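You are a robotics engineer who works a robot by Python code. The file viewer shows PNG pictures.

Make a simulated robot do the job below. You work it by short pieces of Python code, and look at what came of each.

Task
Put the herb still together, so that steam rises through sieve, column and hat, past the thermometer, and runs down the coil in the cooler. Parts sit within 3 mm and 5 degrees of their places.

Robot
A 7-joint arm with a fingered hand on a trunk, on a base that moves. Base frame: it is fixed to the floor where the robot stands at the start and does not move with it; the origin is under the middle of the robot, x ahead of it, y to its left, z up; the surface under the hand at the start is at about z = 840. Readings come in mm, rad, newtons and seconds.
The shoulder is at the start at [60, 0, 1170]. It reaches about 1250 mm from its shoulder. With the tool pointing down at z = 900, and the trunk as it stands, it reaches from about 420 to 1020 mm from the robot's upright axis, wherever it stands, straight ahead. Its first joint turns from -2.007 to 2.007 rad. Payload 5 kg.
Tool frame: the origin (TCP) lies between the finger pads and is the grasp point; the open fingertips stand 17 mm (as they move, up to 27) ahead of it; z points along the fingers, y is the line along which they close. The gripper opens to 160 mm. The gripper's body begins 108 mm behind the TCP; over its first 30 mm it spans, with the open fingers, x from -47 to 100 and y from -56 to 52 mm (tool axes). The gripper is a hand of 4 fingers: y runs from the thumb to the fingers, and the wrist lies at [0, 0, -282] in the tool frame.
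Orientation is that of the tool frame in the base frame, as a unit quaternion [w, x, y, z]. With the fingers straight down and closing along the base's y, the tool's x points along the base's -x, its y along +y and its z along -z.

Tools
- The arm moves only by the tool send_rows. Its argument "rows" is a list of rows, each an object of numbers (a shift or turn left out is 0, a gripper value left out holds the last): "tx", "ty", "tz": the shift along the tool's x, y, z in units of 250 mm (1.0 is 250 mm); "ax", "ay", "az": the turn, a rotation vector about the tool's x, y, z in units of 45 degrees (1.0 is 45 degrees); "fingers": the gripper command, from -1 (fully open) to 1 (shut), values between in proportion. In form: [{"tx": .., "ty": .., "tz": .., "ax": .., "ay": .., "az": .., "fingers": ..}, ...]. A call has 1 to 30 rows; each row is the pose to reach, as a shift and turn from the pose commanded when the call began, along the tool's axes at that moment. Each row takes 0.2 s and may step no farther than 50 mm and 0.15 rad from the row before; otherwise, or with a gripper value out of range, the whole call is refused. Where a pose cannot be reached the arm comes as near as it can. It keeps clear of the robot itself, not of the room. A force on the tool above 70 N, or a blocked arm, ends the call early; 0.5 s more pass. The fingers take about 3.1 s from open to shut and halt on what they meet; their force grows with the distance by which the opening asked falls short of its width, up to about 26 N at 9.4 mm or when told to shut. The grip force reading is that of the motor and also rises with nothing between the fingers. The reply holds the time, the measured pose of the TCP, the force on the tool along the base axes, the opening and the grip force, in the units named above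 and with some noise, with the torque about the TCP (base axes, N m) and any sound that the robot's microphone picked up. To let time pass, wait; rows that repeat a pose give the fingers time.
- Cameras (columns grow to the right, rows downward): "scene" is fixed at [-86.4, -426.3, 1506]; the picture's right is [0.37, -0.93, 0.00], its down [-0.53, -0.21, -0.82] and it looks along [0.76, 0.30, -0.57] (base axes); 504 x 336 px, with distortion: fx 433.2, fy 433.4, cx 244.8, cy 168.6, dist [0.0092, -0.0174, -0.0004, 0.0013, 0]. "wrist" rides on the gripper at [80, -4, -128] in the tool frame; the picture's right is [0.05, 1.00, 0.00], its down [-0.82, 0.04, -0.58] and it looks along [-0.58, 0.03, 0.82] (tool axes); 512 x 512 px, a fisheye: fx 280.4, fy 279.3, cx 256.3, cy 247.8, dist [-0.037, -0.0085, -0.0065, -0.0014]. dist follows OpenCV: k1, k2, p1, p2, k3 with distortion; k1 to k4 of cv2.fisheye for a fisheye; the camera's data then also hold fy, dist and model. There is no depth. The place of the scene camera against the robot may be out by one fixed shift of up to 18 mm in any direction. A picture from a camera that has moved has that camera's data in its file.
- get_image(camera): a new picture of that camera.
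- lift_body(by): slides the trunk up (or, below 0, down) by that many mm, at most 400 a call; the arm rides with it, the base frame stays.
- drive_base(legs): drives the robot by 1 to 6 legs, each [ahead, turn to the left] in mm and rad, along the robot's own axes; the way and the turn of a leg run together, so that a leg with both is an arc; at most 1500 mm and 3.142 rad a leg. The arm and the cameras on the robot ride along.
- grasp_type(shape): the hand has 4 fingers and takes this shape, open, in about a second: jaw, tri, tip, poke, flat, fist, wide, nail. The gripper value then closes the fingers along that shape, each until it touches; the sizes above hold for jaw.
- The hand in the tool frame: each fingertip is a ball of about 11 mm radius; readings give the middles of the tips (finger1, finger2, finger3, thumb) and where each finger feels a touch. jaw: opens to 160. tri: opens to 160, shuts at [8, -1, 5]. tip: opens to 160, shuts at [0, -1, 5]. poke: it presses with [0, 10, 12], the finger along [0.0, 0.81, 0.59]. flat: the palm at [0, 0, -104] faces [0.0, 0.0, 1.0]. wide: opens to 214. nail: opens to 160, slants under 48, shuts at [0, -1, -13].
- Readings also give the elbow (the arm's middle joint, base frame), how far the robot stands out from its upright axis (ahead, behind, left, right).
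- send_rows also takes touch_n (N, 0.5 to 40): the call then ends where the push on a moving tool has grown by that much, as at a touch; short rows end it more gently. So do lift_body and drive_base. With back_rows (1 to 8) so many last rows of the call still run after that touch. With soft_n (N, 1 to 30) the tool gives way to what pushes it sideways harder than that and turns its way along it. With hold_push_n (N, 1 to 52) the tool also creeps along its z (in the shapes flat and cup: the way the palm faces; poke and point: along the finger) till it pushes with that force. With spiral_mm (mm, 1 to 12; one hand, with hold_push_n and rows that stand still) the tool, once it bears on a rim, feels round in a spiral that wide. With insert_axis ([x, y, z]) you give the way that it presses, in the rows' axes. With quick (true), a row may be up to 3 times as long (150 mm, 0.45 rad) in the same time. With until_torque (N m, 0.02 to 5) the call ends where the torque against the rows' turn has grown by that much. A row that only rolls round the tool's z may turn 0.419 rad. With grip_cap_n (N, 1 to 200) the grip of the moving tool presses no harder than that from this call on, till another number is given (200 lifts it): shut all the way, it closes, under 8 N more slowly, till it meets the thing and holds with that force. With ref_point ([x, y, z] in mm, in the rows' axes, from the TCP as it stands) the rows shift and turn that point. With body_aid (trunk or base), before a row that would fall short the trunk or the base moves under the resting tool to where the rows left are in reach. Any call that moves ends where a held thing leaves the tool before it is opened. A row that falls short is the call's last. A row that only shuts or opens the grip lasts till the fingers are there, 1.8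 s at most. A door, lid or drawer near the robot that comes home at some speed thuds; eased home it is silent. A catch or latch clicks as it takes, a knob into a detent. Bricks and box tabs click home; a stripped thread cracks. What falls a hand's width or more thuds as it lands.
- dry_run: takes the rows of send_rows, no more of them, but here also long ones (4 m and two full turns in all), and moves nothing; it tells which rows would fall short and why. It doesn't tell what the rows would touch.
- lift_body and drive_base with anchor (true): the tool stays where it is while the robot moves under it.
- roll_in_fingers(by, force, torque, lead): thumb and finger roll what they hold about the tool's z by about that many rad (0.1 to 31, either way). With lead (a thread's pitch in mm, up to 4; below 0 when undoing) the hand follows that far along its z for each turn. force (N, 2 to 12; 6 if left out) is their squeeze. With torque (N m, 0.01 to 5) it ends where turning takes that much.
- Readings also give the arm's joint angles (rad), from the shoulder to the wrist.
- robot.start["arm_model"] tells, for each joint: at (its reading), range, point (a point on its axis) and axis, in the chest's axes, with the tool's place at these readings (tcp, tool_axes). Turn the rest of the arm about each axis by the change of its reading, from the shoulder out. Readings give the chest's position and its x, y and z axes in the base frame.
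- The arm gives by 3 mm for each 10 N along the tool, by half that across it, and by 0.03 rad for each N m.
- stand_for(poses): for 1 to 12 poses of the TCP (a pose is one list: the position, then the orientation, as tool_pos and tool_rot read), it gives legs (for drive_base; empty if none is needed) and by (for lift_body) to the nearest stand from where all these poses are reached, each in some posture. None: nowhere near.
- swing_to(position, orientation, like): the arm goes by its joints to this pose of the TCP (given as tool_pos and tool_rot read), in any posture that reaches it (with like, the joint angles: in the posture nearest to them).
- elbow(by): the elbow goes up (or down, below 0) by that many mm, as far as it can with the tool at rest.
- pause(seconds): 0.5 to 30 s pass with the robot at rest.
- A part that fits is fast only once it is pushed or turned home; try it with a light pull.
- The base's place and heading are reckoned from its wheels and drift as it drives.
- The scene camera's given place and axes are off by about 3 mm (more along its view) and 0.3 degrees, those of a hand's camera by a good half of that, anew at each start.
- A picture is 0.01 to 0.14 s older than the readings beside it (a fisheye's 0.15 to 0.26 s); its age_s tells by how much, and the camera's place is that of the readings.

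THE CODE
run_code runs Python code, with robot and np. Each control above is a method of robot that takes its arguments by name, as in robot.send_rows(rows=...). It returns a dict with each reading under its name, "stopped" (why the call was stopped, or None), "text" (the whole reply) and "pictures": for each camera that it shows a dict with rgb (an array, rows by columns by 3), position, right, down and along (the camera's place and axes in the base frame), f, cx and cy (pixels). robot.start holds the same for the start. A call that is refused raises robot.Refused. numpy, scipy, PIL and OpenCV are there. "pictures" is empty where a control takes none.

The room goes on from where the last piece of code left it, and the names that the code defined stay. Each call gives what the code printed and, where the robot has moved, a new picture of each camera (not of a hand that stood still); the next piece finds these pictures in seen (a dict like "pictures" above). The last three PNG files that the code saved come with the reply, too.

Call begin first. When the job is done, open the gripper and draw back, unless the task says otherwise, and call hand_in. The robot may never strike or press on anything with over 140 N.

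Request:
begin()

```text
The code runs in /workdir/runs/start0.
time_s: 0.0
tool_pos: [541.5, -338.5, 1091.4]
tool_rot: [0.0, 0.001, 1.0, 0.0]
ft_force: [0.0, -0.3, 0.1]
torque: [-0.02, 0.03, 0.03]
finger_gap: 160.1
finger_force: 0.0
shape: jaw
fingertips: [[29.9, 90.0, 7.2], [-0.2, 90.2, 7.5], [-29.7, 90.4, 7.1], [0.2, -91.0, 3.9]]
joint angles: [1.007, 0.363, 0.476, 1.92, -0.208, 0.908, -1.998]
elbow: [189.6, -169.2, 1624.2]
trunk travel left (down, up): [-525.0, 465.0]
robot x, y, heading: [1.8, 1.0, 0.002]
stands out: [607.0, 310.0, 350.0, 447.0]
chest position: [0.1, 0.2, 1170.0]
chest axes: [[1.0, 0.0, -0.0001], [0.0, 1.0, 0.0001], [0.0001, -0.0001, 1.0]]
at 0 s; pictures: scene, wrist
```

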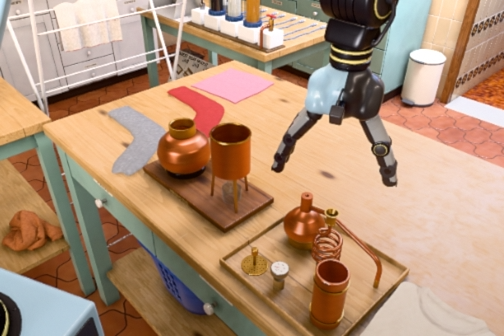

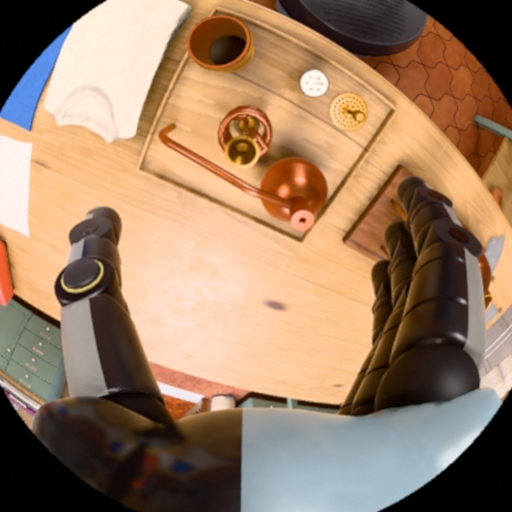

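```python
import numpy as np, cv2
from PIL import Image
print(robot.start.keys())
for k,v in robot.start.items():
    if k not in('pictures','text'): print(k, v)
for c,p in robot.start['pictures'].items():
    print(c,{k:v for k,v in p.items() if k!='rgb'})
s=robot.start['pictures']['scene']['rgb']
Image.fromarray(s[100:336,130:430]).resize((1200,944),Image.BICUBIC).save('a.png')
w=robot.start['pictures']['wrist']['rgb']
Image.fromarray(w[0:280,120:440]).resize((1280,1120),Image.BICUBIC).save('b.png')
```

```text
dict_keys(['stopped', 'text', 'time_s', 'tool_pos', 'tool_rot', 'ft_force', 'torque', 'finger_gap', 'finger_force', 'shape', 'fingertips', 'joint angles', 'elbow', 'trunk travel left (down, up)', 'robot x, y, heading', 'stands out', 'chest position', 'chest axes', 'pictures', 'arm_model'])
stopped None
time_s 0.0
tool_pos [541.5, -338.5, 1091.4]
tool_rot [0.0, 0.001, 1.0, 0.0]
ft_force [0.0, -0.3, 0.1]
torque [-0.02, 0.03, 0.03]
finger_gap 160.1
finger_force 0.0
shape jaw
fingertips [[29.9, 90.0, 7.2], [-0.2, 90.2, 7.5], [-29.7, 90.4, 7.1], [0.2, -91.0, 3.9]]
joint angles [1.007, 0.363, 0.476, 1.92, -0.208, 0.908, -1.998]
elbow [189.6, -169.2, 1624.2]
trunk travel left (down, up) [-525.0, 465.0]
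robot x, y, heading [1.8, 1.0, 0.002]
stands out [607.0, 310.0, 350.0, 447.0]
chest position [0.1, 0.2, 1170.0]
chest axes [[1.0, 0.0, -0.0001], [0.0, 1.0, 0.0001], [0.0001, -0.0001, 1.0]]
arm_model {'at': [1.00705, 0.36285, 0.477, 1.91969, -0.20752, 0.90687, -1.99858], 'range': [[-1.95477, 1.95477], [-0.31416, 2.70526], [-2.56563, 2.56563], [0.03491, 2.56563], [-2.86234, 2.86234], [-2.00713, 2.00713], [-3.00197, 3.00197]], 'point': [[59.9, 0.1, -99.9], [59.9, 0.1, 0.1], [88.3, -44.8, 140.1], [190.5, -169.4, 453.2], [316.2, -236.5, 395.7], [540.9, -338.8, 202.7], [540.9, -338.8, 132.7]], 'axis': [[0.0001, -0.0001, -1.0], [0.8453, 0.5343, 0.0], [0.1896, -0.2999, 0.9349], [0.5216, 0.8375, 0.1629], [0.7169, -0.3267, -0.6158], [0.4151, 0.9098, 0.0005], [0.0006, 0.0003, -1.0]], 'slides': [False, False, False, False, False, False, False], 'tcp': [541.0, -338.8, -79.0], 'tool_axes': [[-1.0, 0.0002, -0.0006], [0.0002, 1.0, 0.0003], [0.0006, 0.0003, -1.0]]}
scene {'position': array([ -86.4, -426.3, 1506. ]), 'right': array([ 0.3676, -0.93  ,  0.    ]), 'down': array([-0.5328, -0.2106, -0.8196]), 'along': array([ 0.7622,  0.3013, -0.5729]), 'f': 433.2, 'cx': 244.8, 'cy': 168.6, 'fy': 433.4, 'dist': array([ 0.0092, -0.0174, -0.0004,  0.0013,  0.    ]), 'model': 'radial', 'age_s': 0.046}
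wrist {'position': array([ 461.3, -341.5, 1218.3]), 'right': array([-0.0519,  0.9987, -0.    ]), 'down': array([0.8151, 0.0423, 0.5777]), 'along': array([ 0.5769,  0.03  , -0.8163]), 'f': 280.4, 'cx': 256.3, 'cy': 247.8, 'fy': 279.3, 'dist': array([-0.037 , -0.0085, -0.0065, -0.0014]), 'model': 'fisheye', 'age_s': 0.181}
at 0 s; pictures: a.png, b.png
```

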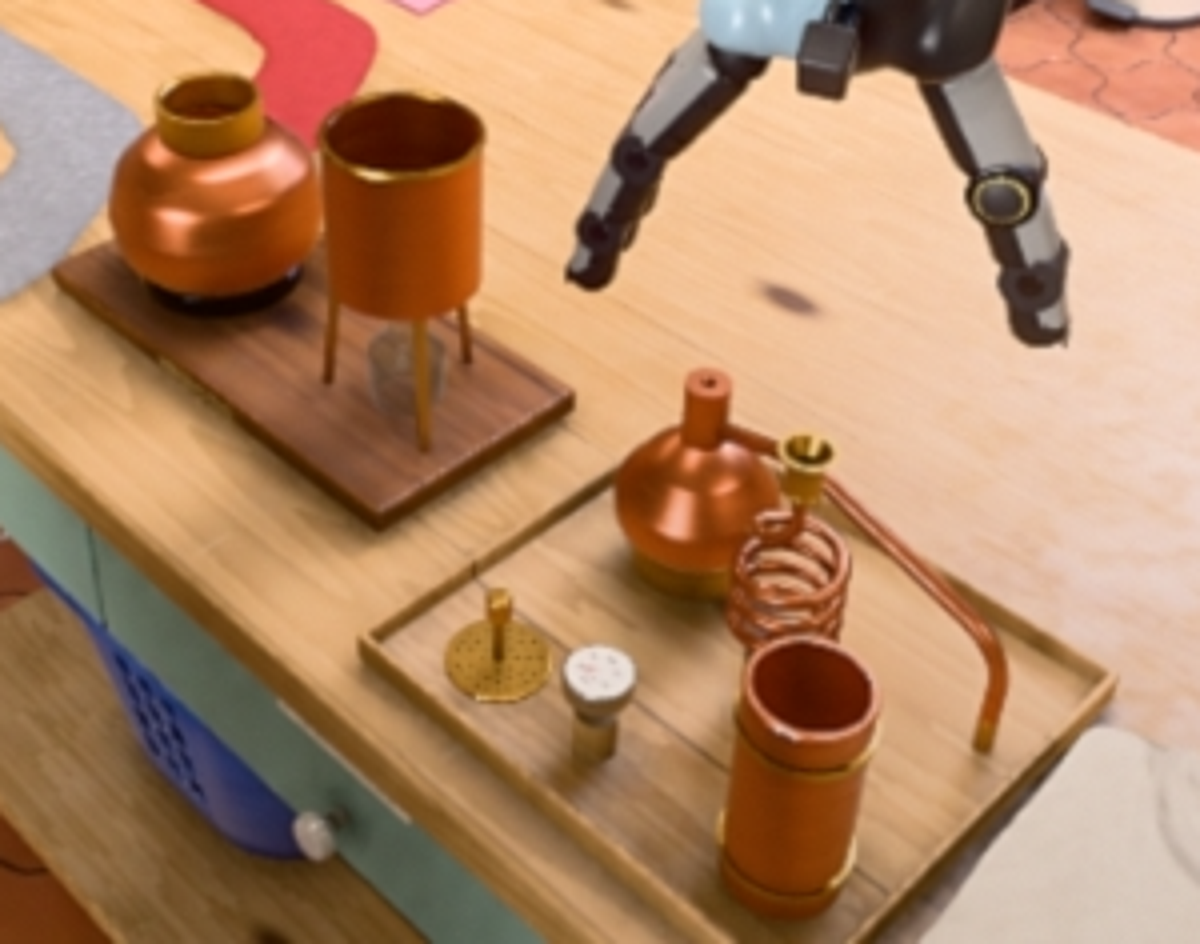

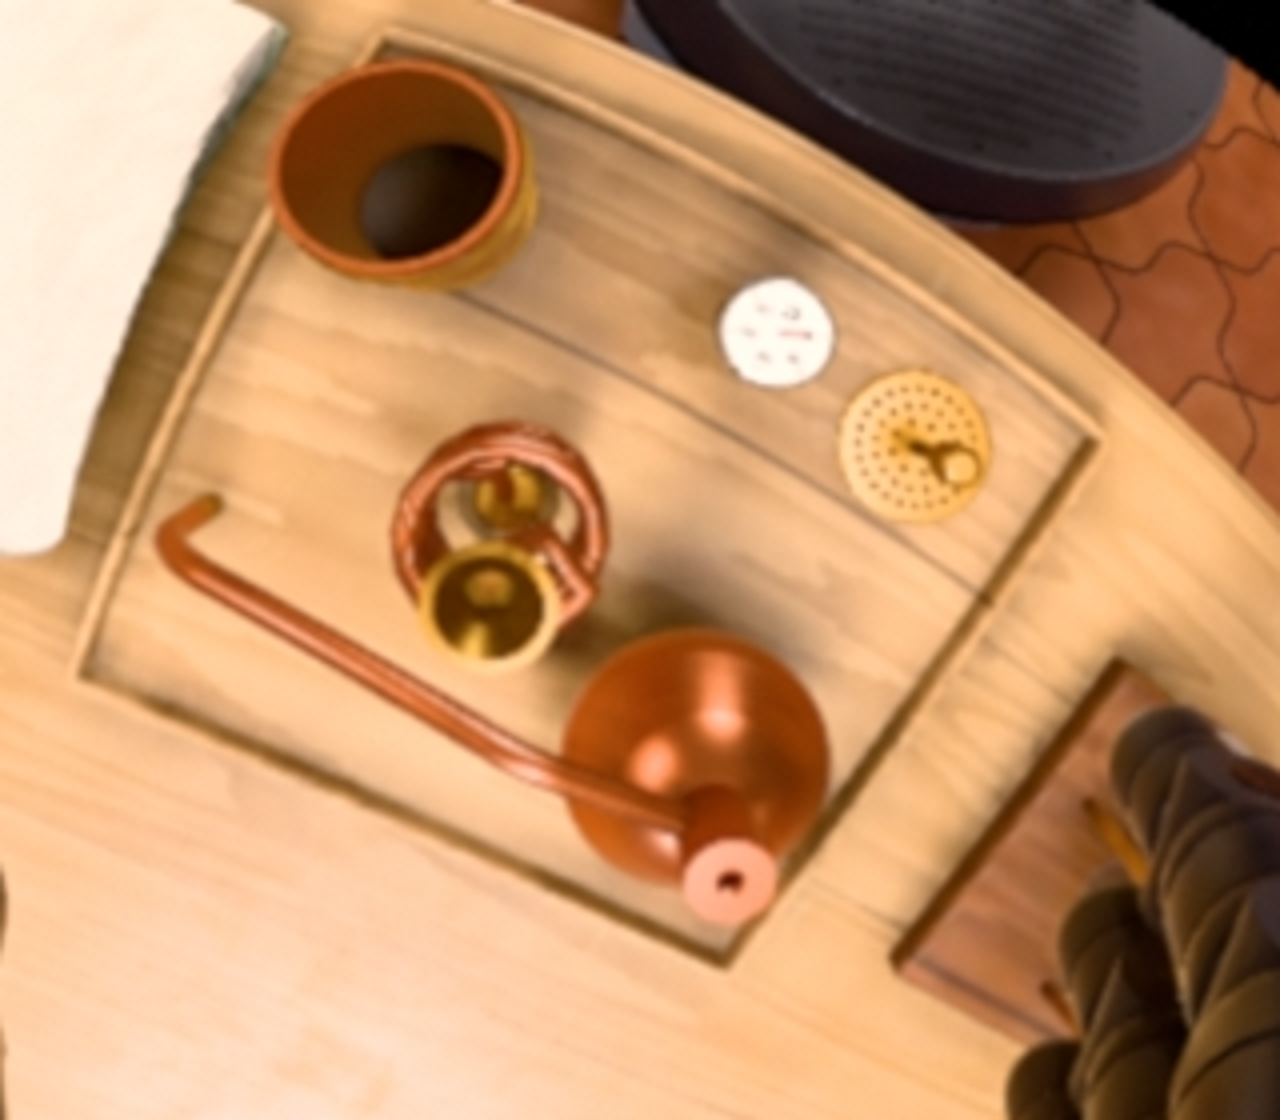

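```python
src = r'''
import numpy as np, cv2, time, pickle
from PIL import Image, ImageDraw
from scipy.spatial.transform import Rotation as Rot
from scipy.optimize import least_squares
np.set_printoptions(precision=2, suppress=True, linewidth=150)
def q2R(q): return Rot.from_quat([q[1],q[2],q[3],q[0]]).as_matrix()
def R2q(R):
    q=Rot.from_matrix(R).as_quat(); return [float(q[3]),float(q[0]),float(q[1]),float(q[2])]
def camR(p):
    M=np.array([p['right'],p['down'],p['along']],float)
    U,S,V=np.linalg.svd(M); return U@V
def proj(p,X):
    X=np.atleast_2d(np.array(X,float)); c=(X-p['position'])@camR(p).T
    d=p['dist']
    if p['model']=='fisheye':
        r=np.hypot(c[:,0],c[:,1]); th=np.arctan2(r,c[:,2])
        td=th*(1+d[0]*th**2+d[1]*th**4+d[2]*th**6+d[3]*th**8)
        s=td/np.maximum(r,1e-9); x=c[:,0]*s; y=c[:,1]*s
    else:
        a=c[:,0]/c[:,2]; b=c[:,1]/c[:,2]; r2=a*a+b*b
        k=1+d[0]*r2+d[1]*r2**2+d[4]*r2**3
        x=a*k+2*d[2]*a*b+d[3]*(r2+2*a*a); y=b*k+d[2]*(r2+2*b*b)+2*d[3]*a*b
    return np.stack([p['f']*x+p['cx'],p['fy']*y+p['cy']],1)
def ray(p,uv):
    uv=np.array(uv,float); x=(uv[0]-p['cx'])/p['f']; y=(uv[1]-p['cy'])/p['fy']; d=p['dist']
    if p['model']=='fisheye':
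        td=np.hypot(x,y); th=td
        for i in range(30):
            th=td/(1+d[0]*th**2+d[1]*th**4+d[2]*th**6+d[3]*th**8)
        c=np.array([x/max(td,1e-9)*np.sin(th),y/max(td,1e-9)*np.sin(th),np.cos(th)])
    else:
        K=np.array([[p['f'],0,p['cx']],[0,p['fy'],p['cy']],[0,0,1]])
        a=cv2.undistortPoints(uv.reshape(1,1,2),K,np.array(d)).ravel(); c=np.array([a[0],a[1],1]); c/=np.linalg.norm(c)
    return camR(p).T@c
def onz(p,uv,z):
    r=ray(p,uv); o=np.array(p['position']); return o+r*(z-o[2])/r[2]
def tri(obs):
    A=np.zeros((3,3)); b=np.zeros(3)
    for p,uv in obs:
        r=ray(p,uv); M=np.eye(3)-np.outer(r,r); A+=M; b+=M@p['position']
    X=np.linalg.solve(A,b)
    return X,[np.round(proj(p,X)[0]-uv,1).tolist() for p,uv in obs]
def crop(p,box,sc,name,marks=None,grid=True,gam=1.0):
    x0,y0,x1,y1=[int(v) for v in box]; rgb=p['rgb'] if isinstance(p,dict) else p
    if gam!=1.0: rgb=(255*(rgb/255.)**gam).astype(np.uint8)
    im=Image.fromarray(rgb).crop((x0,y0,x1,y1)).resize(((x1-x0)*sc,(y1-y0)*sc),Image.BICUBIC)
    d=ImageDraw.Draw(im)
    if grid:
        st=10 if sc>=5 else 20
        for x in range((x0//st+1)*st,x1,st):
            X=(x-x0+.5)*sc; d.line([X,0,X,8],fill=(0,255,255)); d.text((X-8,9),str(x),fill=(0,255,255))
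        for y in range((y0//st+1)*st,y1,st):
            Y=(y-y0+.5)*sc; d.line([0,Y,8,Y],fill=(0,255,255)); d.text((10,Y-5),str(y),fill=(0,255,255))
    if marks is not None:
        for m in marks:
            X=(m[0]-x0+.5)*sc; Y=(m[1]-y0+.5)*sc; d.ellipse([X-1.2,Y-1.2,X+1.2,Y+1.2],fill=(0,255,0))
    if name: im.save(name)
    return im
def circ(c,r,n=48):
    t=np.linspace(0,2*np.pi,n,endpoint=False); return np.array(c,float)+np.stack([r*np.cos(t),r*np.sin(t),0*t],1)
def virt(p,target,span,name=None,size=900,up=(0,0,1),pts=None,gam=1.0):
    """pinhole view from the camera's place toward target, span mm wide at the target"""
    o=np.array(p['position']); a=np.array(target,float)-o; D=np.linalg.norm(a); a/=D
    r=np.cross(a,up); r/=np.linalg.norm(r); dn=np.cross(a,r); f=size*D/span
    u,v=np.meshgrid(np.arange(size),np.arange(size)); c=(size-1)/2
    X=o+100*(a+np.outer((u.ravel()-c)/f,r)+np.outer((v.ravel()-c)/f,dn))
    m=proj(p,X).astype(np.float32).reshape(size,size,2)
    rgb=p['rgb']
    if gam!=1.0: rgb=(255*(rgb/255.)**gam).astype(np.uint8)
    img=cv2.remap(rgb,m[...,0],m[...,1],cv2.INTER_CUBIC)
    vp=dict(position=o,right=r,down=dn,along=a,f=f,fy=f,cx=c,cy=c,dist=np.zeros(5),model='radial',rgb=img)
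    im=Image.fromarray(img)
    if pts is not None:
        d=ImageDraw.Draw(im)
        for X,Y in proj(vp,pts): d.ellipse([X-1.2,Y-1.2,X+1.2,Y+1.2],fill=(0,255,0))
    if name: im.save(name)
    vp['im']=im
    return vp
'''
open('geo.py','w').write(src); exec(src)
S0=robot.start['pictures']['scene']; W0=robot.start['pictures']['wrist']
sa=lambda x,y:(130+(x+.5)/4-.5,100+(y+.5)/4-.5)
wb=lambda x,y:(120+(x+.5)/4-.5,(y+.5)/4-.5)
for n,a,b in [('hat top',(708,381),(730,881)),('funnel',(806,452),(490,606)),('thermo',(599,672),(777,333)),('sieve knob',(499,595),(960,466)),('sieve',(498,660),(914,445)),('col top',(811,687),(398,168)),('tip',(984,748),(212,502)),('tray c1',(366,640),(1097,432)),('tray c2',(1112,678),(82,673)),('board',(572,396),(897,962)),('board2',(380,515),(1118,662))]:
    print(n,*tri([(S0,sa(*a)),(W0,wb(*b))]))
for n,a,z in [('pot',(208,97),960),('cooler',(403,135),1000)]:
    for z in (950,980,1010): print(n,onz(S0,sa(*a),z))
```

```text
hat top [ 608.11 -285.82  953.65] [[-1.0, -0.4], [-1.9, -0.2]]
funnel [ 523.84 -351.06  993.23] [[-0.7, -0.0], [-1.4, 0.2]]
thermo [ 460.31 -277.78  885.96] [[-1.2, -0.5], [-2.0, -0.2]]
sieve knob [ 493.08 -215.51  883.14] [[-1.0, -0.7], [-1.8, -0.5]]
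sieve [ 492.95 -215.66  836.49] [[-1.0, -0.6], [-1.6, -0.4]]
col top [ 424.36 -378.56  953.69] [[-1.2, -0.1], [-2.1, 0.4]]
tip [ 529.06 -456.17  832.76] [[-0.4, 0.1], [-0.5, 0.2]]
tray c1 [ 472.37 -151.06  847.01] [[-1.0, -0.8], [-1.7, -0.7]]
tray c2 [ 591.41 -509.61  839.7 ] [[-0.4, 0.1], [-0.4, 0.3]]
board [ 701.11 -185.75  845.  ] [[-0.7, -0.5], [-1.2, -0.5]]
board2 [ 558.66 -122.33  847.93] [[-0.4, -0.4], [-0.6, -0.3]]
pot [782.96  95.94 950.  ]
pot [736.05  67.76 980.  ]
pot [ 689.15   39.58 1010.  ]
cooler [784.74 -42.62 950.  ]
cooler [737.73 -63.32 980.  ]
cooler [ 690.73  -84.03 1010.  ]
at 0 s; pictures: none, as the robot has not moved
```

```python
src2 = r'''
ST={'last':None}
def upd(r):
    ST['last']=r; return r
def pose():
    r=ST['last']; return np.array(r['tool_pos'],float), q2R(r['tool_rot'])
RD=np.array([[-1,0,0],[0,1,0],[0,0,-1.]])
def Rz(d): return Rot.from_euler('z',d,degrees=True).as_matrix()
def Ry(d): return Rot.from_euler('y',d,degrees=True).as_matrix()
def Rx(d): return Rot.from_euler('x',d,degrees=True).as_matrix()
def ori(yaw=0,pitch=0):
    """yaw about base z; pitch>0 tilts the fingers from straight down toward 'ahead' (camera side goes... under)"""
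    return Rz(yaw)@Ry(-pitch)@RD
def mkrows(P,R,step=30,astep=0.1,fingers=None,p0=None,R0=None,hold=0):
    if p0 is None: p0,R0=pose()
    d=R0.T@(np.array(P,float)-p0); w=Rot.from_matrix(R0.T@R).as_rotvec()
    n=int(max(1,np.ceil(np.linalg.norm(d)/step),np.ceil(np.linalg.norm(w)/astep)))
    rows=[]
    for i in list(range(1,n+1))+[n]*hold:
        t=d*i/n/250; a=w*i/n/(np.pi/4)
        r=dict(tx=float(t[0]),ty=float(t[1]),tz=float(t[2]),ax=float(a[0]),ay=float(a[1]),az=float(a[2]))
        if fingers is not None: r['fingers']=float(fingers)
        rows.append(r)
    return rows
def brief(r,tag=''):
    R=q2R(r['tool_rot'])
    print(tag,'t',r['time_s'],'pos',r['tool_pos'],'z',np.round(R[:,2],3).tolist(),'y',np.round(R[:,1],3).tolist(),'F',r['ft_force'],'T',r['torque'],'gap',r['finger_gap'],r['finger_force'],'STOP:'+str(r['stopped']) if r['stopped'] else '')
def goto(P,R=None,step=30,astep=0.1,fingers=None,fine=0,quiet=False,hold=0,**kw):
    if R is None: R=pose()[1]
    while True:
        rows=mkrows(P,R,step,astep,fingers,hold=hold)
        r=upd(robot.send_rows(rows=rows[:30],**kw))
        if len(rows)<=30 or r['stopped']: break
    for i in range(fine):
        if r['stopped']: break
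        p0,R0=pose()
        if np.linalg.norm(p0-P)<0.35 and Rot.from_matrix(R0.T@R).magnitude()<0.003: break
        r=upd(robot.send_rows(rows=mkrows(P,R,step,astep,hold=1),**kw))
    if not quiet: brief(r)
    return r
def rel(d,**kw):
    p,R=pose(); return goto(p+np.array(d,float),R,**kw)
PICS={}
def snap(name,cam='wrist'):
    r=robot.get_image(camera=cam); p=dict(r['pictures'][cam])
    if 'tool_pos' in r: upd(r)
    p['tp'],p['tR']=pose(); PICS[name]=p
    pickle.dump(PICS,open('pics.pkl','wb'))
    return p
'''
open('mv.py','w').write(src2); exec(src2)
upd(robot.start)
r=goto([640,-100,1140],ori(0))
print(r['text'])
r=robot.get_image(camera='wrist'); print(r.keys(), r['text'])
p=snap('a1')
```

```text
t 2.5 pos [636.9, -100.0, 1141.1] z [0.0, 0.0, -1.0] y [0.002, 1.0, 0.0] F [0.8, -0.8, 0.7] T [0.0, -0.02, -0.01] gap 160.1 0.1 
time_s: 2.5
tool_pos: [636.9, -100.0, 1141.1]
tool_rot: [0.0, 0.001, 1.0, 0.0]
ft_force: [0.8, -0.8, 0.7]
torque: [0.0, -0.02, -0.01]
finger_gap: 160.1
finger_force: 0.1
shape: jaw
fingertips: [[29.5, 90.5, 5.6], [0.7, 89.9, 5.6], [-29.8, 90.2, 6.1], [0.2, -91.0, 3.9]]
joint angles: [0.646, 0.314, 0.569, 1.874, -0.197, 1.009, -1.562]
elbow: [224.2, -91.6, 1632.8]
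joints allow a turn about the tool's z of: [4.887, -2.269]
trunk travel left (down, up): [-525.0, 465.0]
robot x, y, heading: [1.8, 1.0, 0.002]
stands out: [689.0, 310.0, 350.0, 350.0]
chest position: [0.1, 0.5, 1170.0]
chest axes: [[1.0, 0.0, -0.0001], [0.0, 1.0, -0.0002], [0.0001, 0.0002, 1.0]]
dict_keys(['stopped', 'text', 'taken', 'pictures']) taken
at 2 s; pictures: scene, wrist
```

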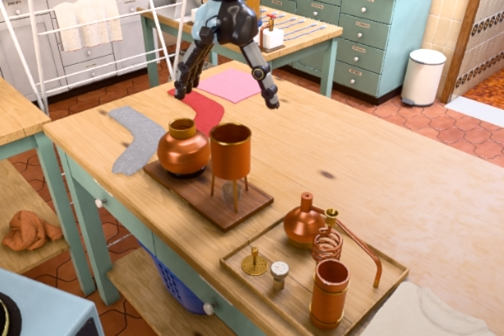

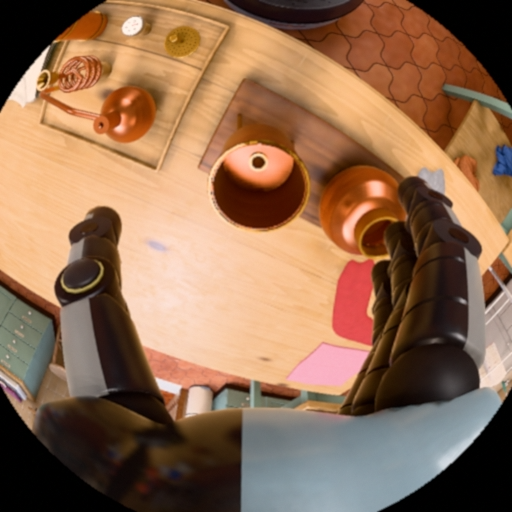

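```python
a1=PICS['a1']
print(tri([(S0,sa(403,135)),(a1,(259,185))]))
print(tri([(S0,sa(208,97)),(a1,(383,236))]))
goto([745,-90,1110],ori(0),fine=2); a2=snap('a2')
goto([770,40,1100],ori(0),fine=2); a3=snap('a3')
crop(a2,(140,0,400,200),4,'a.png'); crop(a3,(140,0,400,200),4,'b.png')
```

```text
(array([ 656.66,  -97.09, 1030.87]), [[-0.8, 0.2], [-1.7, 0.9]])
(array([733.56,  70.09, 982.19]), [[-1.4, -0.5], [-2.6, 0.0]])
 t 5.0 pos [743.8, -87.8, 1110.9] z [0.002, 0.002, -1.0] y [0.002, 1.0, 0.002] F [-0.5, 0.9, -0.1] T [0.03, -0.02, 0.01] gap 160.1 0.0 
 t 7.5 pos [769.1, 38.7, 1098.7] z [0.0, 0.0, -1.0] y [0.004, 1.0, 0.0] F [0.5, 1.0, 0.7] T [0.0, -0.01, -0.03] gap 160.1 0.1
at 8 s; pictures: scene, wrist, a.png, b.png
```

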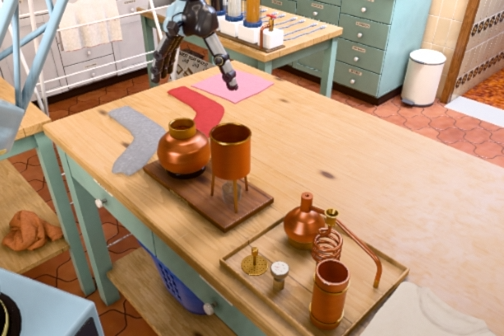

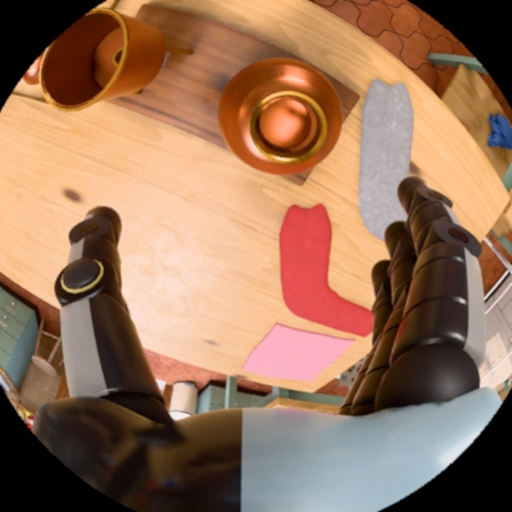

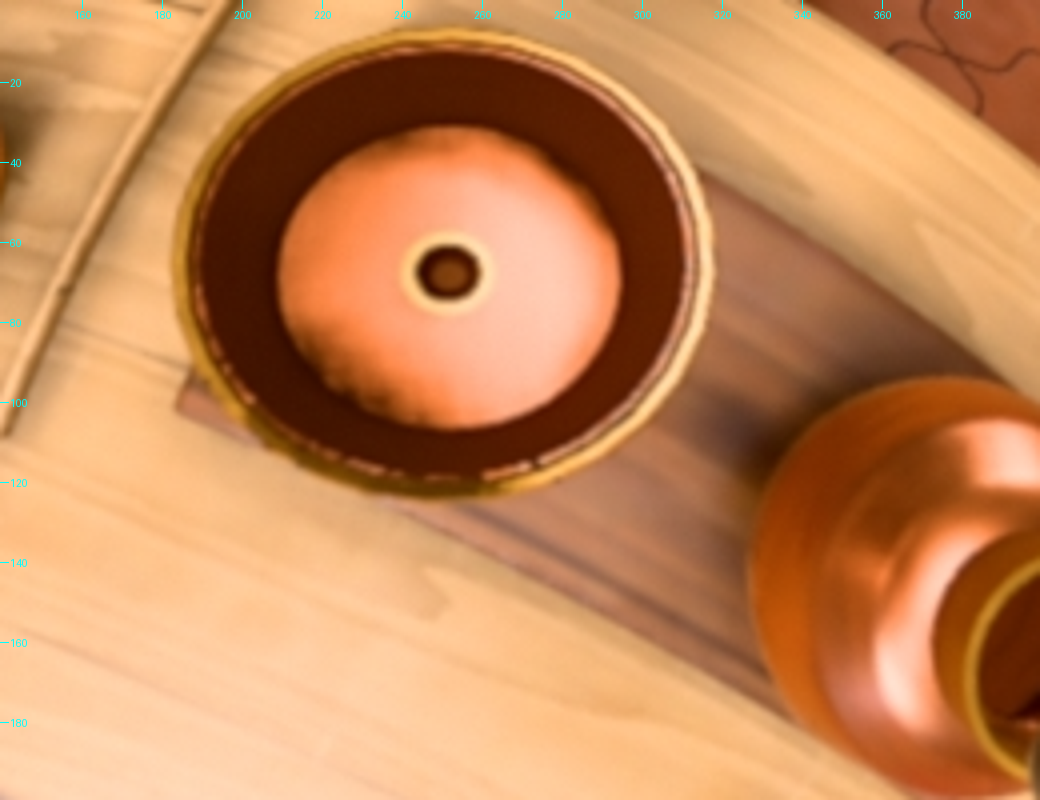

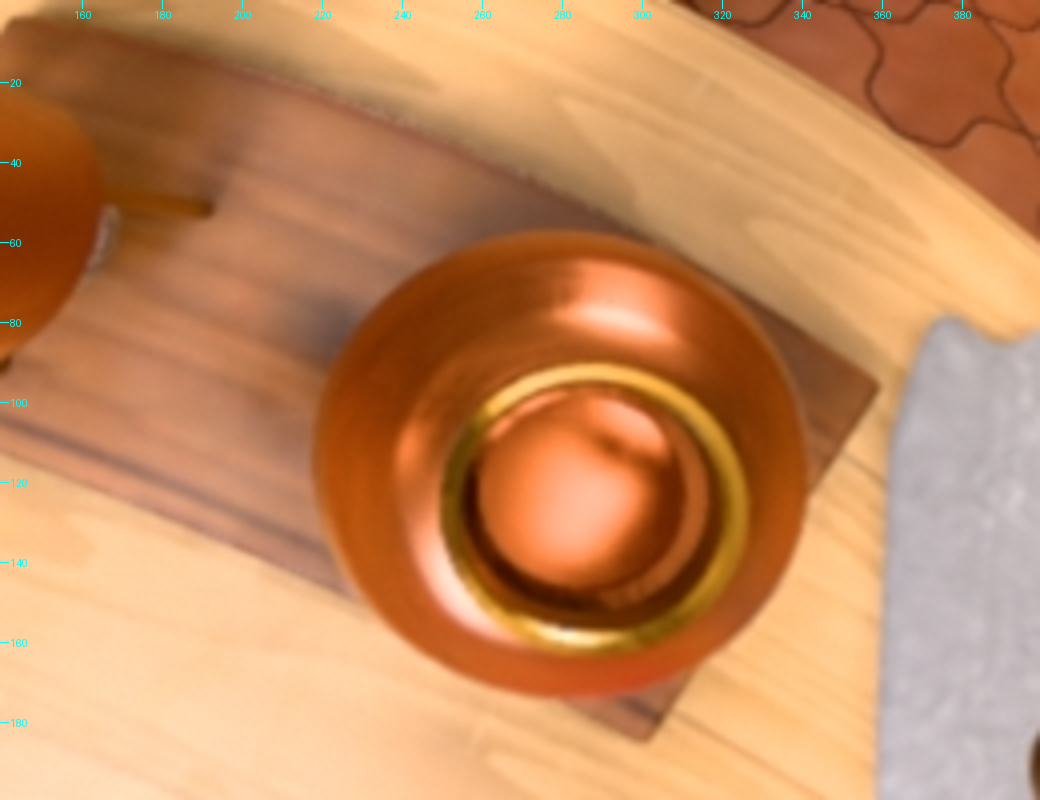

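```python
goto([812,70,1070],ori(0),hold=1); a4=snap('a4')
goto([740,70,1070],ori(0),hold=1); a5=snap('a5')
goto([680,70,1090],ori(0),hold=1); a6=snap('a6')
ims=[virt(p,[733,70,975],130,size=640,up=(1,0,0.01),gam=0.8)['im'] for p in (a3,a4,a5,a6)]
def tile(ims,name,nc=2):
    w,h=ims[0].size; nr=(len(ims)+nc-1)//nc
    T=Image.new('RGB',(w*nc,h*nr))
    for i,m in enumerate(ims): T.paste(m,((i%nc)*w,(i//nc)*h))
    T.save(name)
tile(ims,'a.png')
```

```text
t 8.8 pos [809.8, 70.7, 1069.6] z [-0.004, 0.0, -1.0] y [0.0, 1.0, 0.0] F [1.1, -1.0, -0.4] T [0.0, 0.01, 0.0] gap 160.1 0.0 
 t 10.2 pos [740.5, 69.3, 1070.8] z [0.004, -0.002, -1.0] y [-0.004, 1.0, -0.002] F [0.4, 0.3, -0.2] T [0.0, -0.04, -0.01] gap 160.1 0.0 
 t 11.4 pos [679.0, 66.6, 1090.8] z [-0.002, 0.002, -1.0] y [0.004, 1.0, 0.002] F [-0.1, -0.6, 0.2] T [-0.03, -0.02, 0.0] gap 160.1 0.0
at 11 s; pictures: scene, wrist, a.png
```

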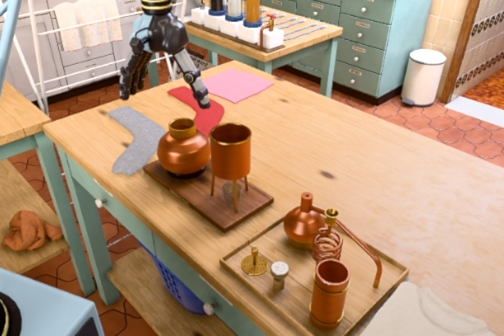

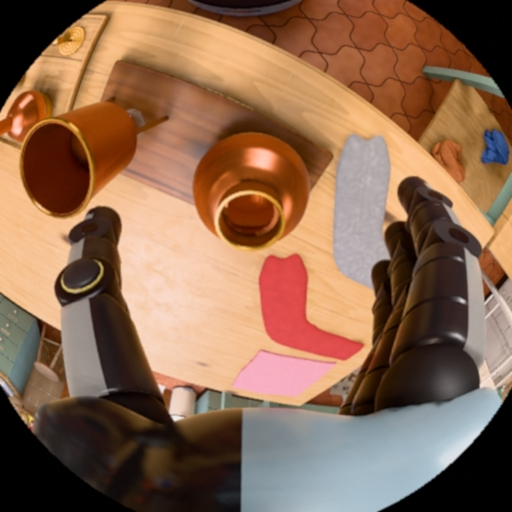

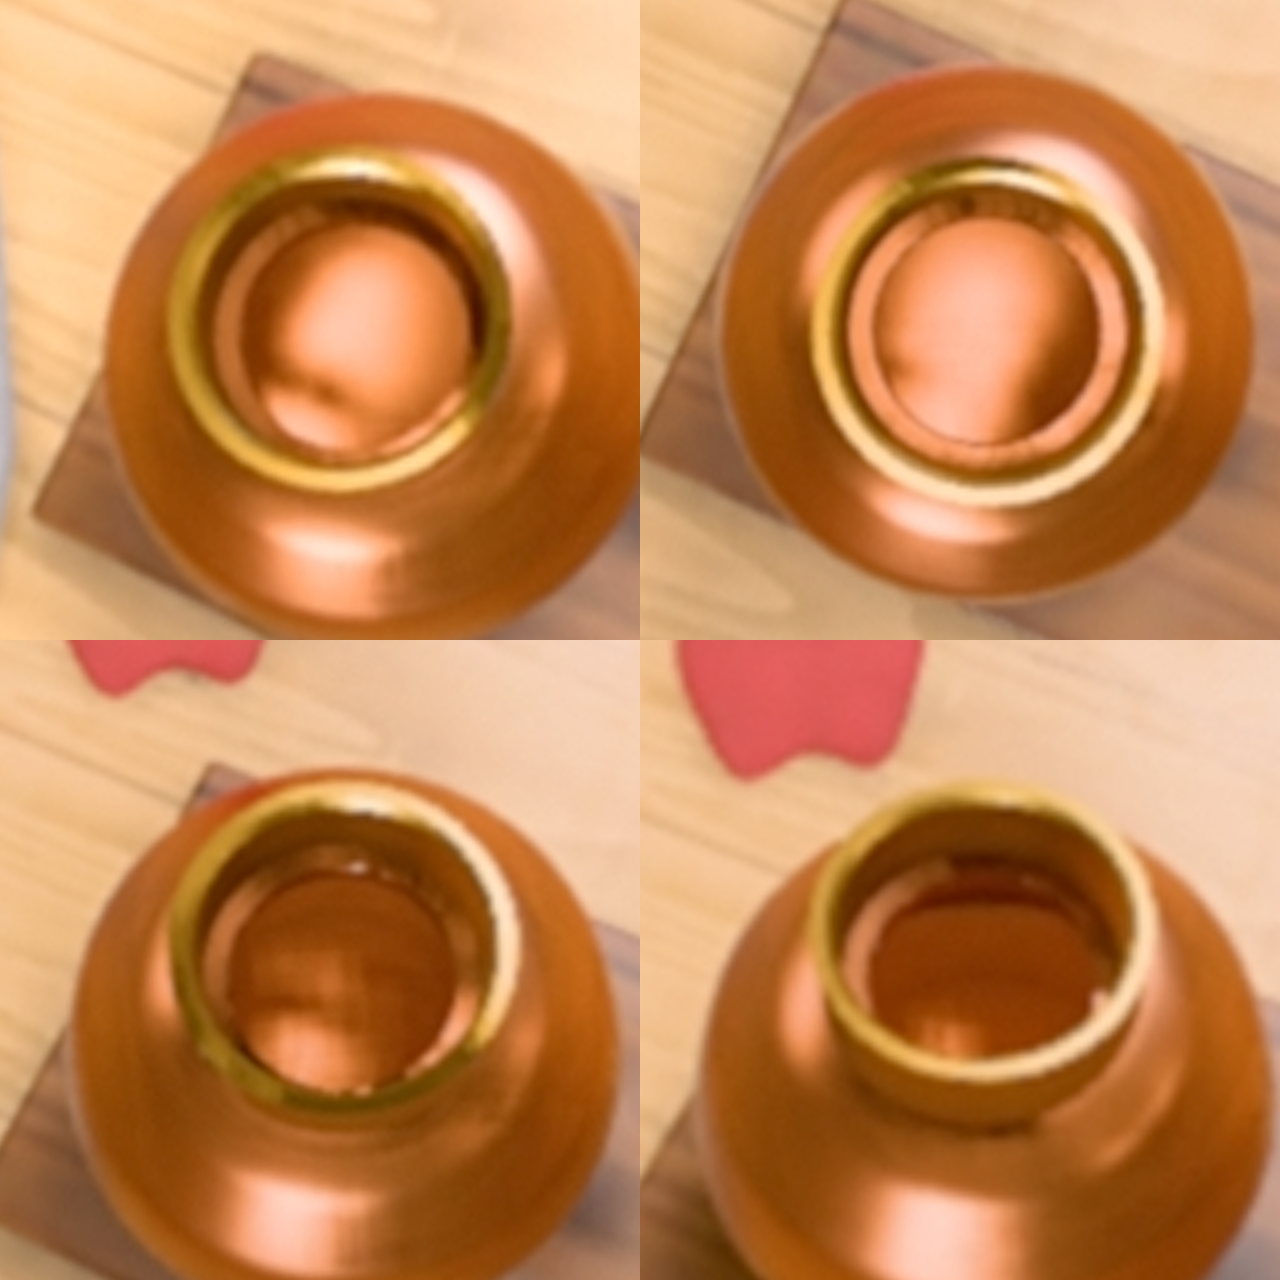

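```python
goto([680,66,1130],ori(0),quiet=True)
goto([560,-230,1130],ori(0),quiet=True)
goto([560,-230,1060],ori(0),hold=1); b1=snap('b1')
goto([505,-378,1060],ori(0),hold=1); b2=snap('b2')
goto([450,-378,1060],ori(0),hold=1); b3=snap('b3')
ims=[virt(b2,[424,-378,950],130,size=640,up=(1,0,0.01),gam=0.6)['im'],virt(b3,[424,-378,950],130,size=640,up=(1,0,0.01),gam=0.6)['im'],virt(b1,[480,-240,860],150,size=640,up=(1,0,0.01),gam=1)['im'],virt(b1,[424,-378,900],170,size=640,gam=0.8)['im']]
tile(ims,'a.png')
```

```text
t 16.2 pos [558.7, -231.7, 1060.4] z [0.002, 0.0, -1.0] y [0.0, 1.0, 0.0] F [0.5, 0.3, -0.4] T [-0.01, 0.0, 0.0] gap 160.1 0.2 
 t 18.0 pos [503.3, -377.4, 1062.4] z [-0.008, -0.002, -1.0] y [-0.004, 1.0, -0.002] F [-0.2, 0.6, -0.3] T [0.0, -0.03, 0.0] gap 160.1 0.0 
 t 19.0 pos [450.8, -378.5, 1057.8] z [-0.0, 0.002, -1.0] y [-0.002, 1.0, 0.002] F [0.8, -0.4, -0.5] T [0.0, -0.01, 0.0] gap 160.1 0.1
at 19 s; pictures: scene, wrist, a.png
```

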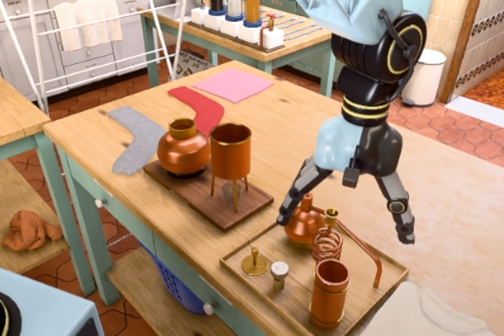

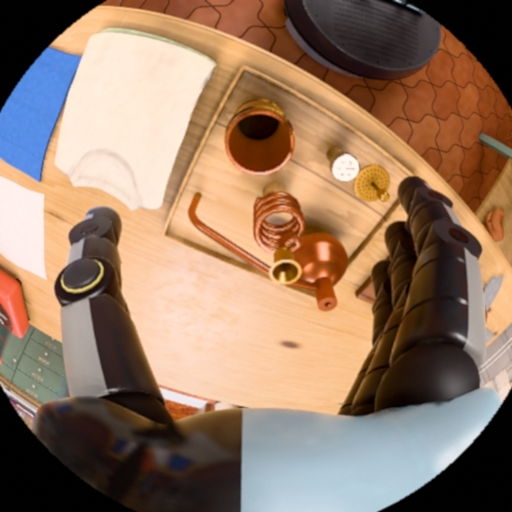

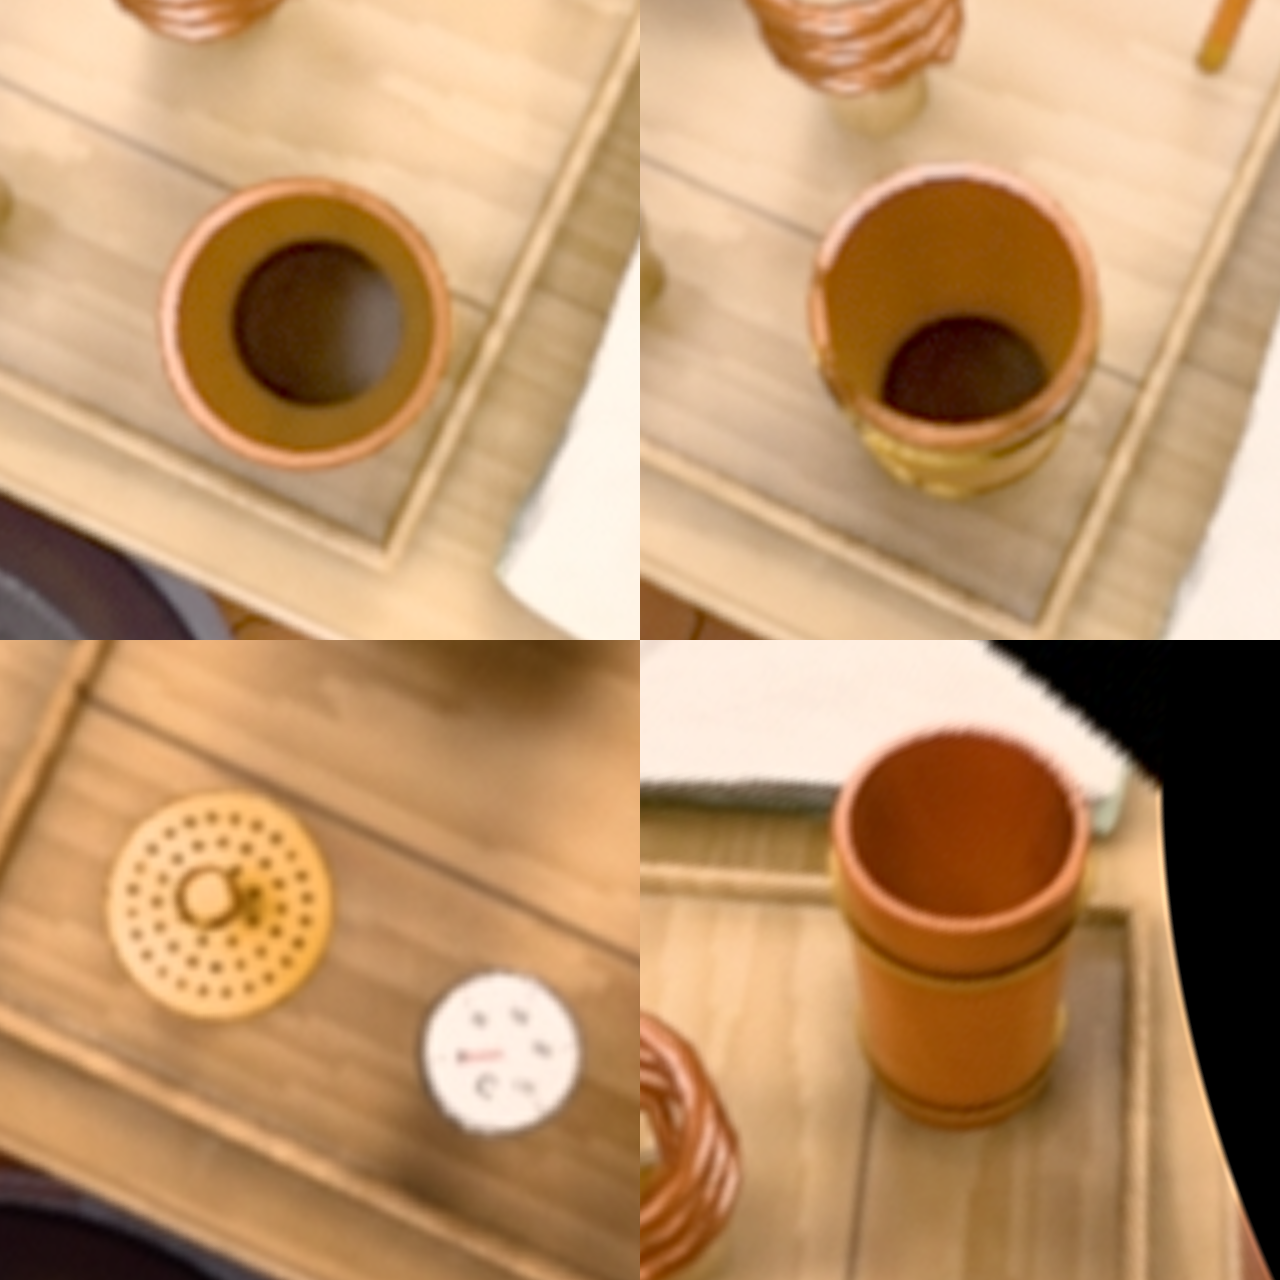

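```python
for i in range(4):
    r=upd(robot.pause(seconds=0.5)); p=robot.get_image(camera='wrist')['pictures']['wrist']
    print(r['tool_pos'],r['tool_rot'],r['joint angles'],p['position'],p['along'].tolist(),p['right'].tolist())
for i in range(3):
    r=upd(robot.send_rows(rows=[{'tz':-10/250}])); print(r['tool_pos'],r['tool_rot'],list(r['pictures'].keys()))
for i in range(3):
    r=upd(robot.send_rows(rows=[{'ty':1/250}])); print(r['tool_pos'],r['tool_rot'])
for i in range(3):
    r=upd(robot.send_rows(rows=[{'ty':-1/250}])); print(r['tool_pos'],r['tool_rot'])
for i in range(3):
    r=upd(robot.send_rows(rows=[{'tx':1/250}])); print(r['tool_pos'],r['tool_rot'])
for i in range(3):
    r=upd(robot.send_rows(rows=[{'tx':-1/250}])); print(r['tool_pos'],r['tool_rot'])
for k,p in PICS.items():
    print(k, p['tR'].T@(p['position']-p['tp']), np.round(camR(p)@p['tR'],4).ravel().tolist())
```

```text
[450.9, -378.6, 1057.8] [0.0, -0.001, 1.0, 0.001] [1.119, 0.319, 0.407, 2.058, -0.173, 0.798, -2.183] [ 371.5 -382.7 1186. ] [0.5755, 0.0319, -0.8172] [-0.0534, 0.9986, 0.0013]
[450.9, -378.6, 1057.8] [0.0, -0.001, 1.0, 0.001] [1.119, 0.319, 0.407, 2.058, -0.173, 0.798, -2.183] [ 371.5 -382.7 1186. ] [0.5756, 0.0318, -0.8172] [-0.0533, 0.9986, 0.0013]
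[450.9, -378.6, 1057.8] [0.0, -0.001, 1.0, 0.001] [1.119, 0.319, 0.407, 2.058, -0.173, 0.798, -2.183] [ 371.5 -382.7 1186. ] [0.5756, 0.0318, -0.8172] [-0.0533, 0.9986, 0.0013]
[450.9, -378.6, 1057.8] [0.0, -0.001, 1.0, 0.001] [1.119, 0.319, 0.407, 2.058, -0.173, 0.798, -2.183] [ 371.5 -382.7 1186. ] [0.5756, 0.0318, -0.8172] [-0.0533, 0.9986, 0.0013]
[451.0, -379.0, 1069.5] [0.0, -0.001, 1.0, 0.001] []
[452.4, -380.6, 1078.6] [0.0, -0.001, 1.0, 0.001] []
[452.6, -379.8, 1087.3] [0.0, -0.001, 1.0, 0.001] []
[453.2, -377.4, 1088.3] [0.0, -0.001, 1.0, 0.001]
[452.9, -376.9, 1087.9] [0.0, -0.001, 1.0, 0.001]
[452.0, -376.5, 1086.8] [0.0, -0.001, 1.0, 0.001]
[451.2, -376.7, 1087.3] [0.0, -0.001, 1.0, 0.001]
[452.0, -378.5, 1086.4] [0.0, -0.001, 1.0, 0.001]
[452.2, -378.8, 1088.2] [0.0, -0.001, 1.0, 0.001]
[451.3, -378.5, 1089.3] [0.0, -0.001, 1.0, 0.001]
[449.9, -377.9, 1088.1] [0.0, -0.001, 1.0, 0.001]
[449.8, -377.9, 1088.1] [0.0, -0.001, 1.0, 0.001]
[449.9, -377.9, 1088.0] [0.0, -0.001, 1.0, 0.001]
[451.4, -378.6, 1088.3] [0.0, -0.001, 1.0, 0.001]
[451.7, -378.9, 1087.0] [0.0, -0.001, 1.0, 0.001]
a1 [  79.79   -3.36 -129.5 ] [0.0535, 0.9986, -0.0003, -0.8149, 0.0435, -0.578, -0.5771, 0.0312, 0.8161]
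a2 [  77.84   -4.1  -128.06] [0.0499, 0.9988, 0.0006, -0.8165, 0.0412, -0.5759, -0.5752, 0.0282, 0.8175]
a3 [  80.09   -3.32 -128.7 ] [0.0513, 0.9987, 0.0014, -0.8144, 0.0426, -0.5788, -0.5781, 0.0285, 0.8155]
a4 [  80.51   -3.5  -127.88] [0.0527, 0.9986, 0.0015, -0.8159, 0.0439, -0.5765, -0.5757, 0.0291, 0.8171]
a5 [  79.3    -3.54 -128.31] [0.0526, 0.9986, -0.0, -0.8151, 0.043, -0.5777, -0.5769, 0.0304, 0.8162]
a6 [  77.85   -1.35 -128.05] [0.0511, 0.9987, 0.0003, -0.8155, 0.0419, -0.5772, -0.5764, 0.0293, 0.8166]
b1 [  79.34   -2.   -128.16] [0.0495, 0.9988, 0.0022, -0.8158, 0.0417, -0.5769, -0.5763, 0.0267, 0.8168]
b2 [  80.73   -2.34 -127.75] [0.0492, 0.9988, -0.0001, -0.8149, 0.04, -0.5782, -0.5775, 0.0285, 0.8159]
b3 [  79.51   -3.68 -128.21] [0.0516, 0.9987, 0.0007, -0.8157, 0.0425, -0.5769, -0.5762, 0.0292, 0.8168]
at 29 s; pictures: scene, wrist
```

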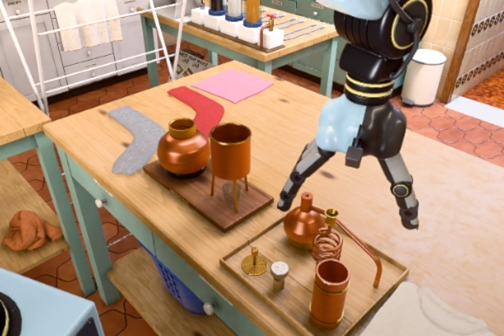

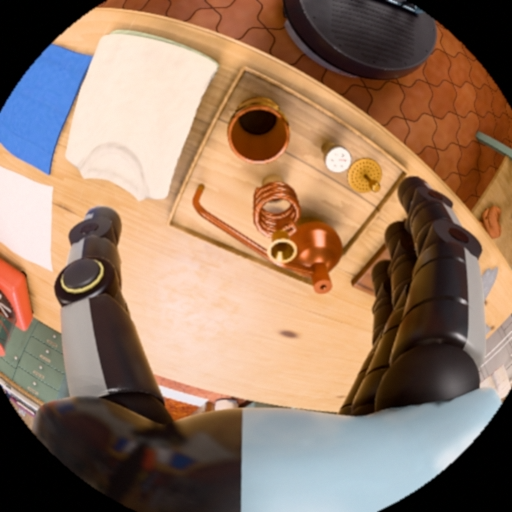

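```python
def t(row):
    r=upd(robot.send_rows(rows=[row])); p=robot.get_image(camera='wrist')['pictures']['wrist']
    print(row,r['tool_pos'],p['position'],p['along'].tolist(),p['right'].tolist(), r['chest position'])
t({'tx':0})
for i in range(3): t({'tz':-10/250})
for i in range(3): t({'ty':1/250})
for i in range(3): t({'ty':-1/250})
for i in range(3): t({'tx':1/250})
for i in range(3): t({'tx':-1/250})
```

```text
{'tx': 0} [451.5, -378.9, 1087.1] [ 372.5 -381.4 1215.8] [0.5756, 0.0325, -0.8171] [-0.0544, 0.9986, 0.0013] [-0.0, 0.2, 1170.2]
{'tz': -0.04} [451.6, -379.5, 1096.3] [ 371.8 -383.2 1224.7] [0.5779, 0.0316, -0.8156] [-0.0533, 0.9986, 0.001] [0.3, -0.1, 1170.2]
{'tz': -0.04} [452.9, -380.2, 1108.0] [ 373.7 -383.2 1235.6] [0.5759, 0.0324, -0.8169] [-0.053, 0.9986, 0.0023] [0.1, 0.0, 1170.2]
{'tz': -0.04} [453.0, -380.4, 1115.4] [ 372.  -383.1 1245.5] [0.5763, 0.0333, -0.8166] [-0.0545, 0.9985, 0.0023] [0.1, 0.1, 1170.2]
{'ty': 0.004} [452.1, -377.5, 1115.8] [ 371.5 -381.4 1243.8] [0.5763, 0.0328, -0.8165] [-0.0535, 0.9986, 0.0023] [0.1, 0.2, 1170.2]
{'ty': 0.004} [451.2, -376.3, 1117.5] [ 371.6 -380.  1245.4] [0.5763, 0.0305, -0.8166] [-0.0533, 0.9986, -0.0003] [-0.0, 0.4, 1170.2]
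{'ty': 0.004} [451.7, -375.3, 1116.9] [ 373.1 -379.6 1244.4] [0.5764, 0.0332, -0.8165] [-0.0544, 0.9986, 0.0023] [0.1, 0.2, 1170.2]
{'ty': -0.004} [449.8, -378.0, 1116.8] [ 371.1 -380.9 1244.8] [0.5765, 0.0313, -0.8164] [-0.0514, 0.9987, 0.002] [0.1, 0.1, 1170.2]
{'ty': -0.004} [451.3, -378.0, 1118.4] [ 371.7 -381.9 1246.2] [0.5767, 0.0322, -0.8163] [-0.0542, 0.9986, 0.001] [0.1, 0.2, 1170.2]
{'ty': -0.004} [451.3, -378.1, 1118.3] [ 371.7 -381.9 1246.1] [0.5768, 0.0321, -0.8162] [-0.0541, 0.9986, 0.001] [-0.0, 0.2, 1170.2]
{'tx': 0.004} [451.1, -379.6, 1117.6] [ 371.7 -383.  1244.2] [0.5767, 0.0315, -0.8163] [-0.0536, 0.9986, 0.0007] [-0.0, 0.2, 1170.2]
{'tx': 0.004} [449.3, -378.5, 1116.7] [ 369.9 -382.3 1246.4] [0.5767, 0.0325, -0.8163] [-0.0535, 0.9986, 0.002] [-0.0, 0.2, 1170.2]
{'tx': 0.004} [449.5, -378.6, 1117.3] [ 369.2 -383.5 1245.4] [0.5753, 0.0327, -0.8173] [-0.0545, 0.9986, 0.0016] [-0.0, 0.2, 1170.2]
{'tx': -0.004} [450.1, -379.3, 1117.3] [ 371.9 -382.6 1245.8] [0.5765, 0.0323, -0.8165] [-0.0534, 0.9986, 0.0017] [0.1, 0.2, 1170.2]
{'tx': -0.004} [451.3, -378.7, 1117.3] [ 372.  -382.5 1244.5] [0.5761, 0.0317, -0.8168] [-0.0543, 0.9985, 0.0004] [0.1, 0.2, 1170.2]
{'tx': -0.004} [450.4, -379.1, 1116.8] [ 370.8 -383.  1245.2] [0.5759, 0.0305, -0.8169] [-0.0538, 0.9986, -0.0007] [0.1, 0.1, 1170.2]
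at 37 s; pictures: scene, wrist
```

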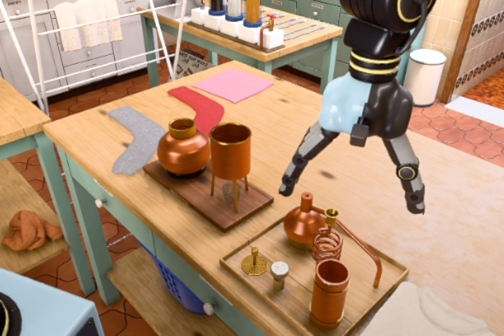

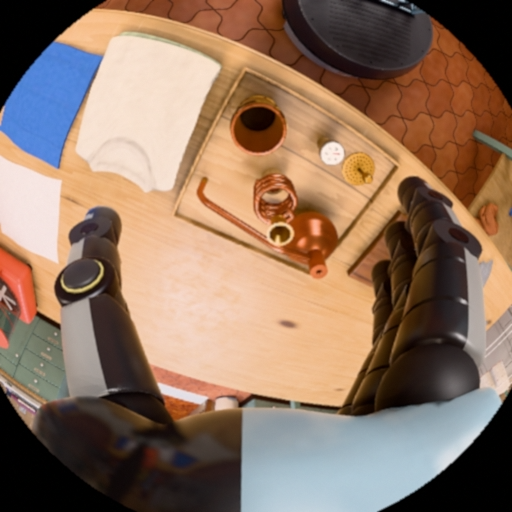

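```python
def shift(p0,p1,box=(200,80,380,260)):
    x0,y0,x1,y1=box
    a=cv2.cvtColor(p0['rgb'],cv2.COLOR_RGB2GRAY).astype(np.float32); b=cv2.cvtColor(p1['rgb'],cv2.COLOR_RGB2GRAY).astype(np.float32)
    M=np.array([[1,0,x0],[0,1,y0]],np.float32)
    _,M=cv2.findTransformECC(a[y0:y1,x0:x1],b,M,cv2.MOTION_TRANSLATION,(3,100,1e-6),None,3)
    return M[:,2]-[x0,y0]
p0=robot.get_image(camera='wrist')['pictures']['wrist']
for row in [{'ty':1/250}]*3+[{'ty':-1/250}]*3+[{'tx':1/250}]*3+[{'tx':-1/250}]*3:
    r=upd(robot.send_rows(rows=[row,row])); p=robot.get_image(camera='wrist')['pictures']['wrist']
    print(row,r['tool_pos'],p['position'],shift(p0,p)*1.4)
```

```text
{'ty': 0.004} [450.8, -377.6, 1116.8] [ 371.1 -382.5 1245.6] [-0.12 -0.29]
{'ty': 0.004} [450.2, -376.5, 1116.7] [ 371.2 -380.  1245.2] [-1.09 -0.39]
{'ty': 0.004} [452.0, -375.3, 1117.2] [ 372.3 -379.6 1245.1] [-2.4  -0.28]
{'ty': -0.004} [450.2, -377.4, 1118.5] [ 372.7 -380.  1246. ] [-2.59 -0.82]
{'ty': -0.004} [451.5, -377.5, 1117.0] [ 372.3 -380.8 1245.6] [-1.49 -0.91]
{'ty': -0.004} [452.1, -379.2, 1117.8] [ 372.9 -383.5 1245.6] [ 0.18 -1.61]
{'tx': 0.004} [449.8, -379.1, 1118.1] [ 371.9 -382.9 1246.5] [ 0.69 -1.43]
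{'tx': 0.004} [449.3, -378.4, 1117.4] [ 370.1 -381.5 1245.6] [ 0.03 -0.2 ]
{'tx': 0.004} [448.9, -379.6, 1116.0] [ 369.7 -382.9 1245.1] [-0.3   0.82]
{'tx': -0.004} [449.5, -379.2, 1115.8] [ 371.  -382.4 1243. ] [0.21 2.  ]
{'tx': -0.004} [450.9, -378.0, 1116.2] [ 371.1 -382.7 1245.9] [0.04 1.2 ]
{'tx': -0.004} [451.7, -377.9, 1117.7] [ 371.8 -381.4 1245.2] [-0.3  -0.19]
at 43 s; pictures: scene, wrist
```

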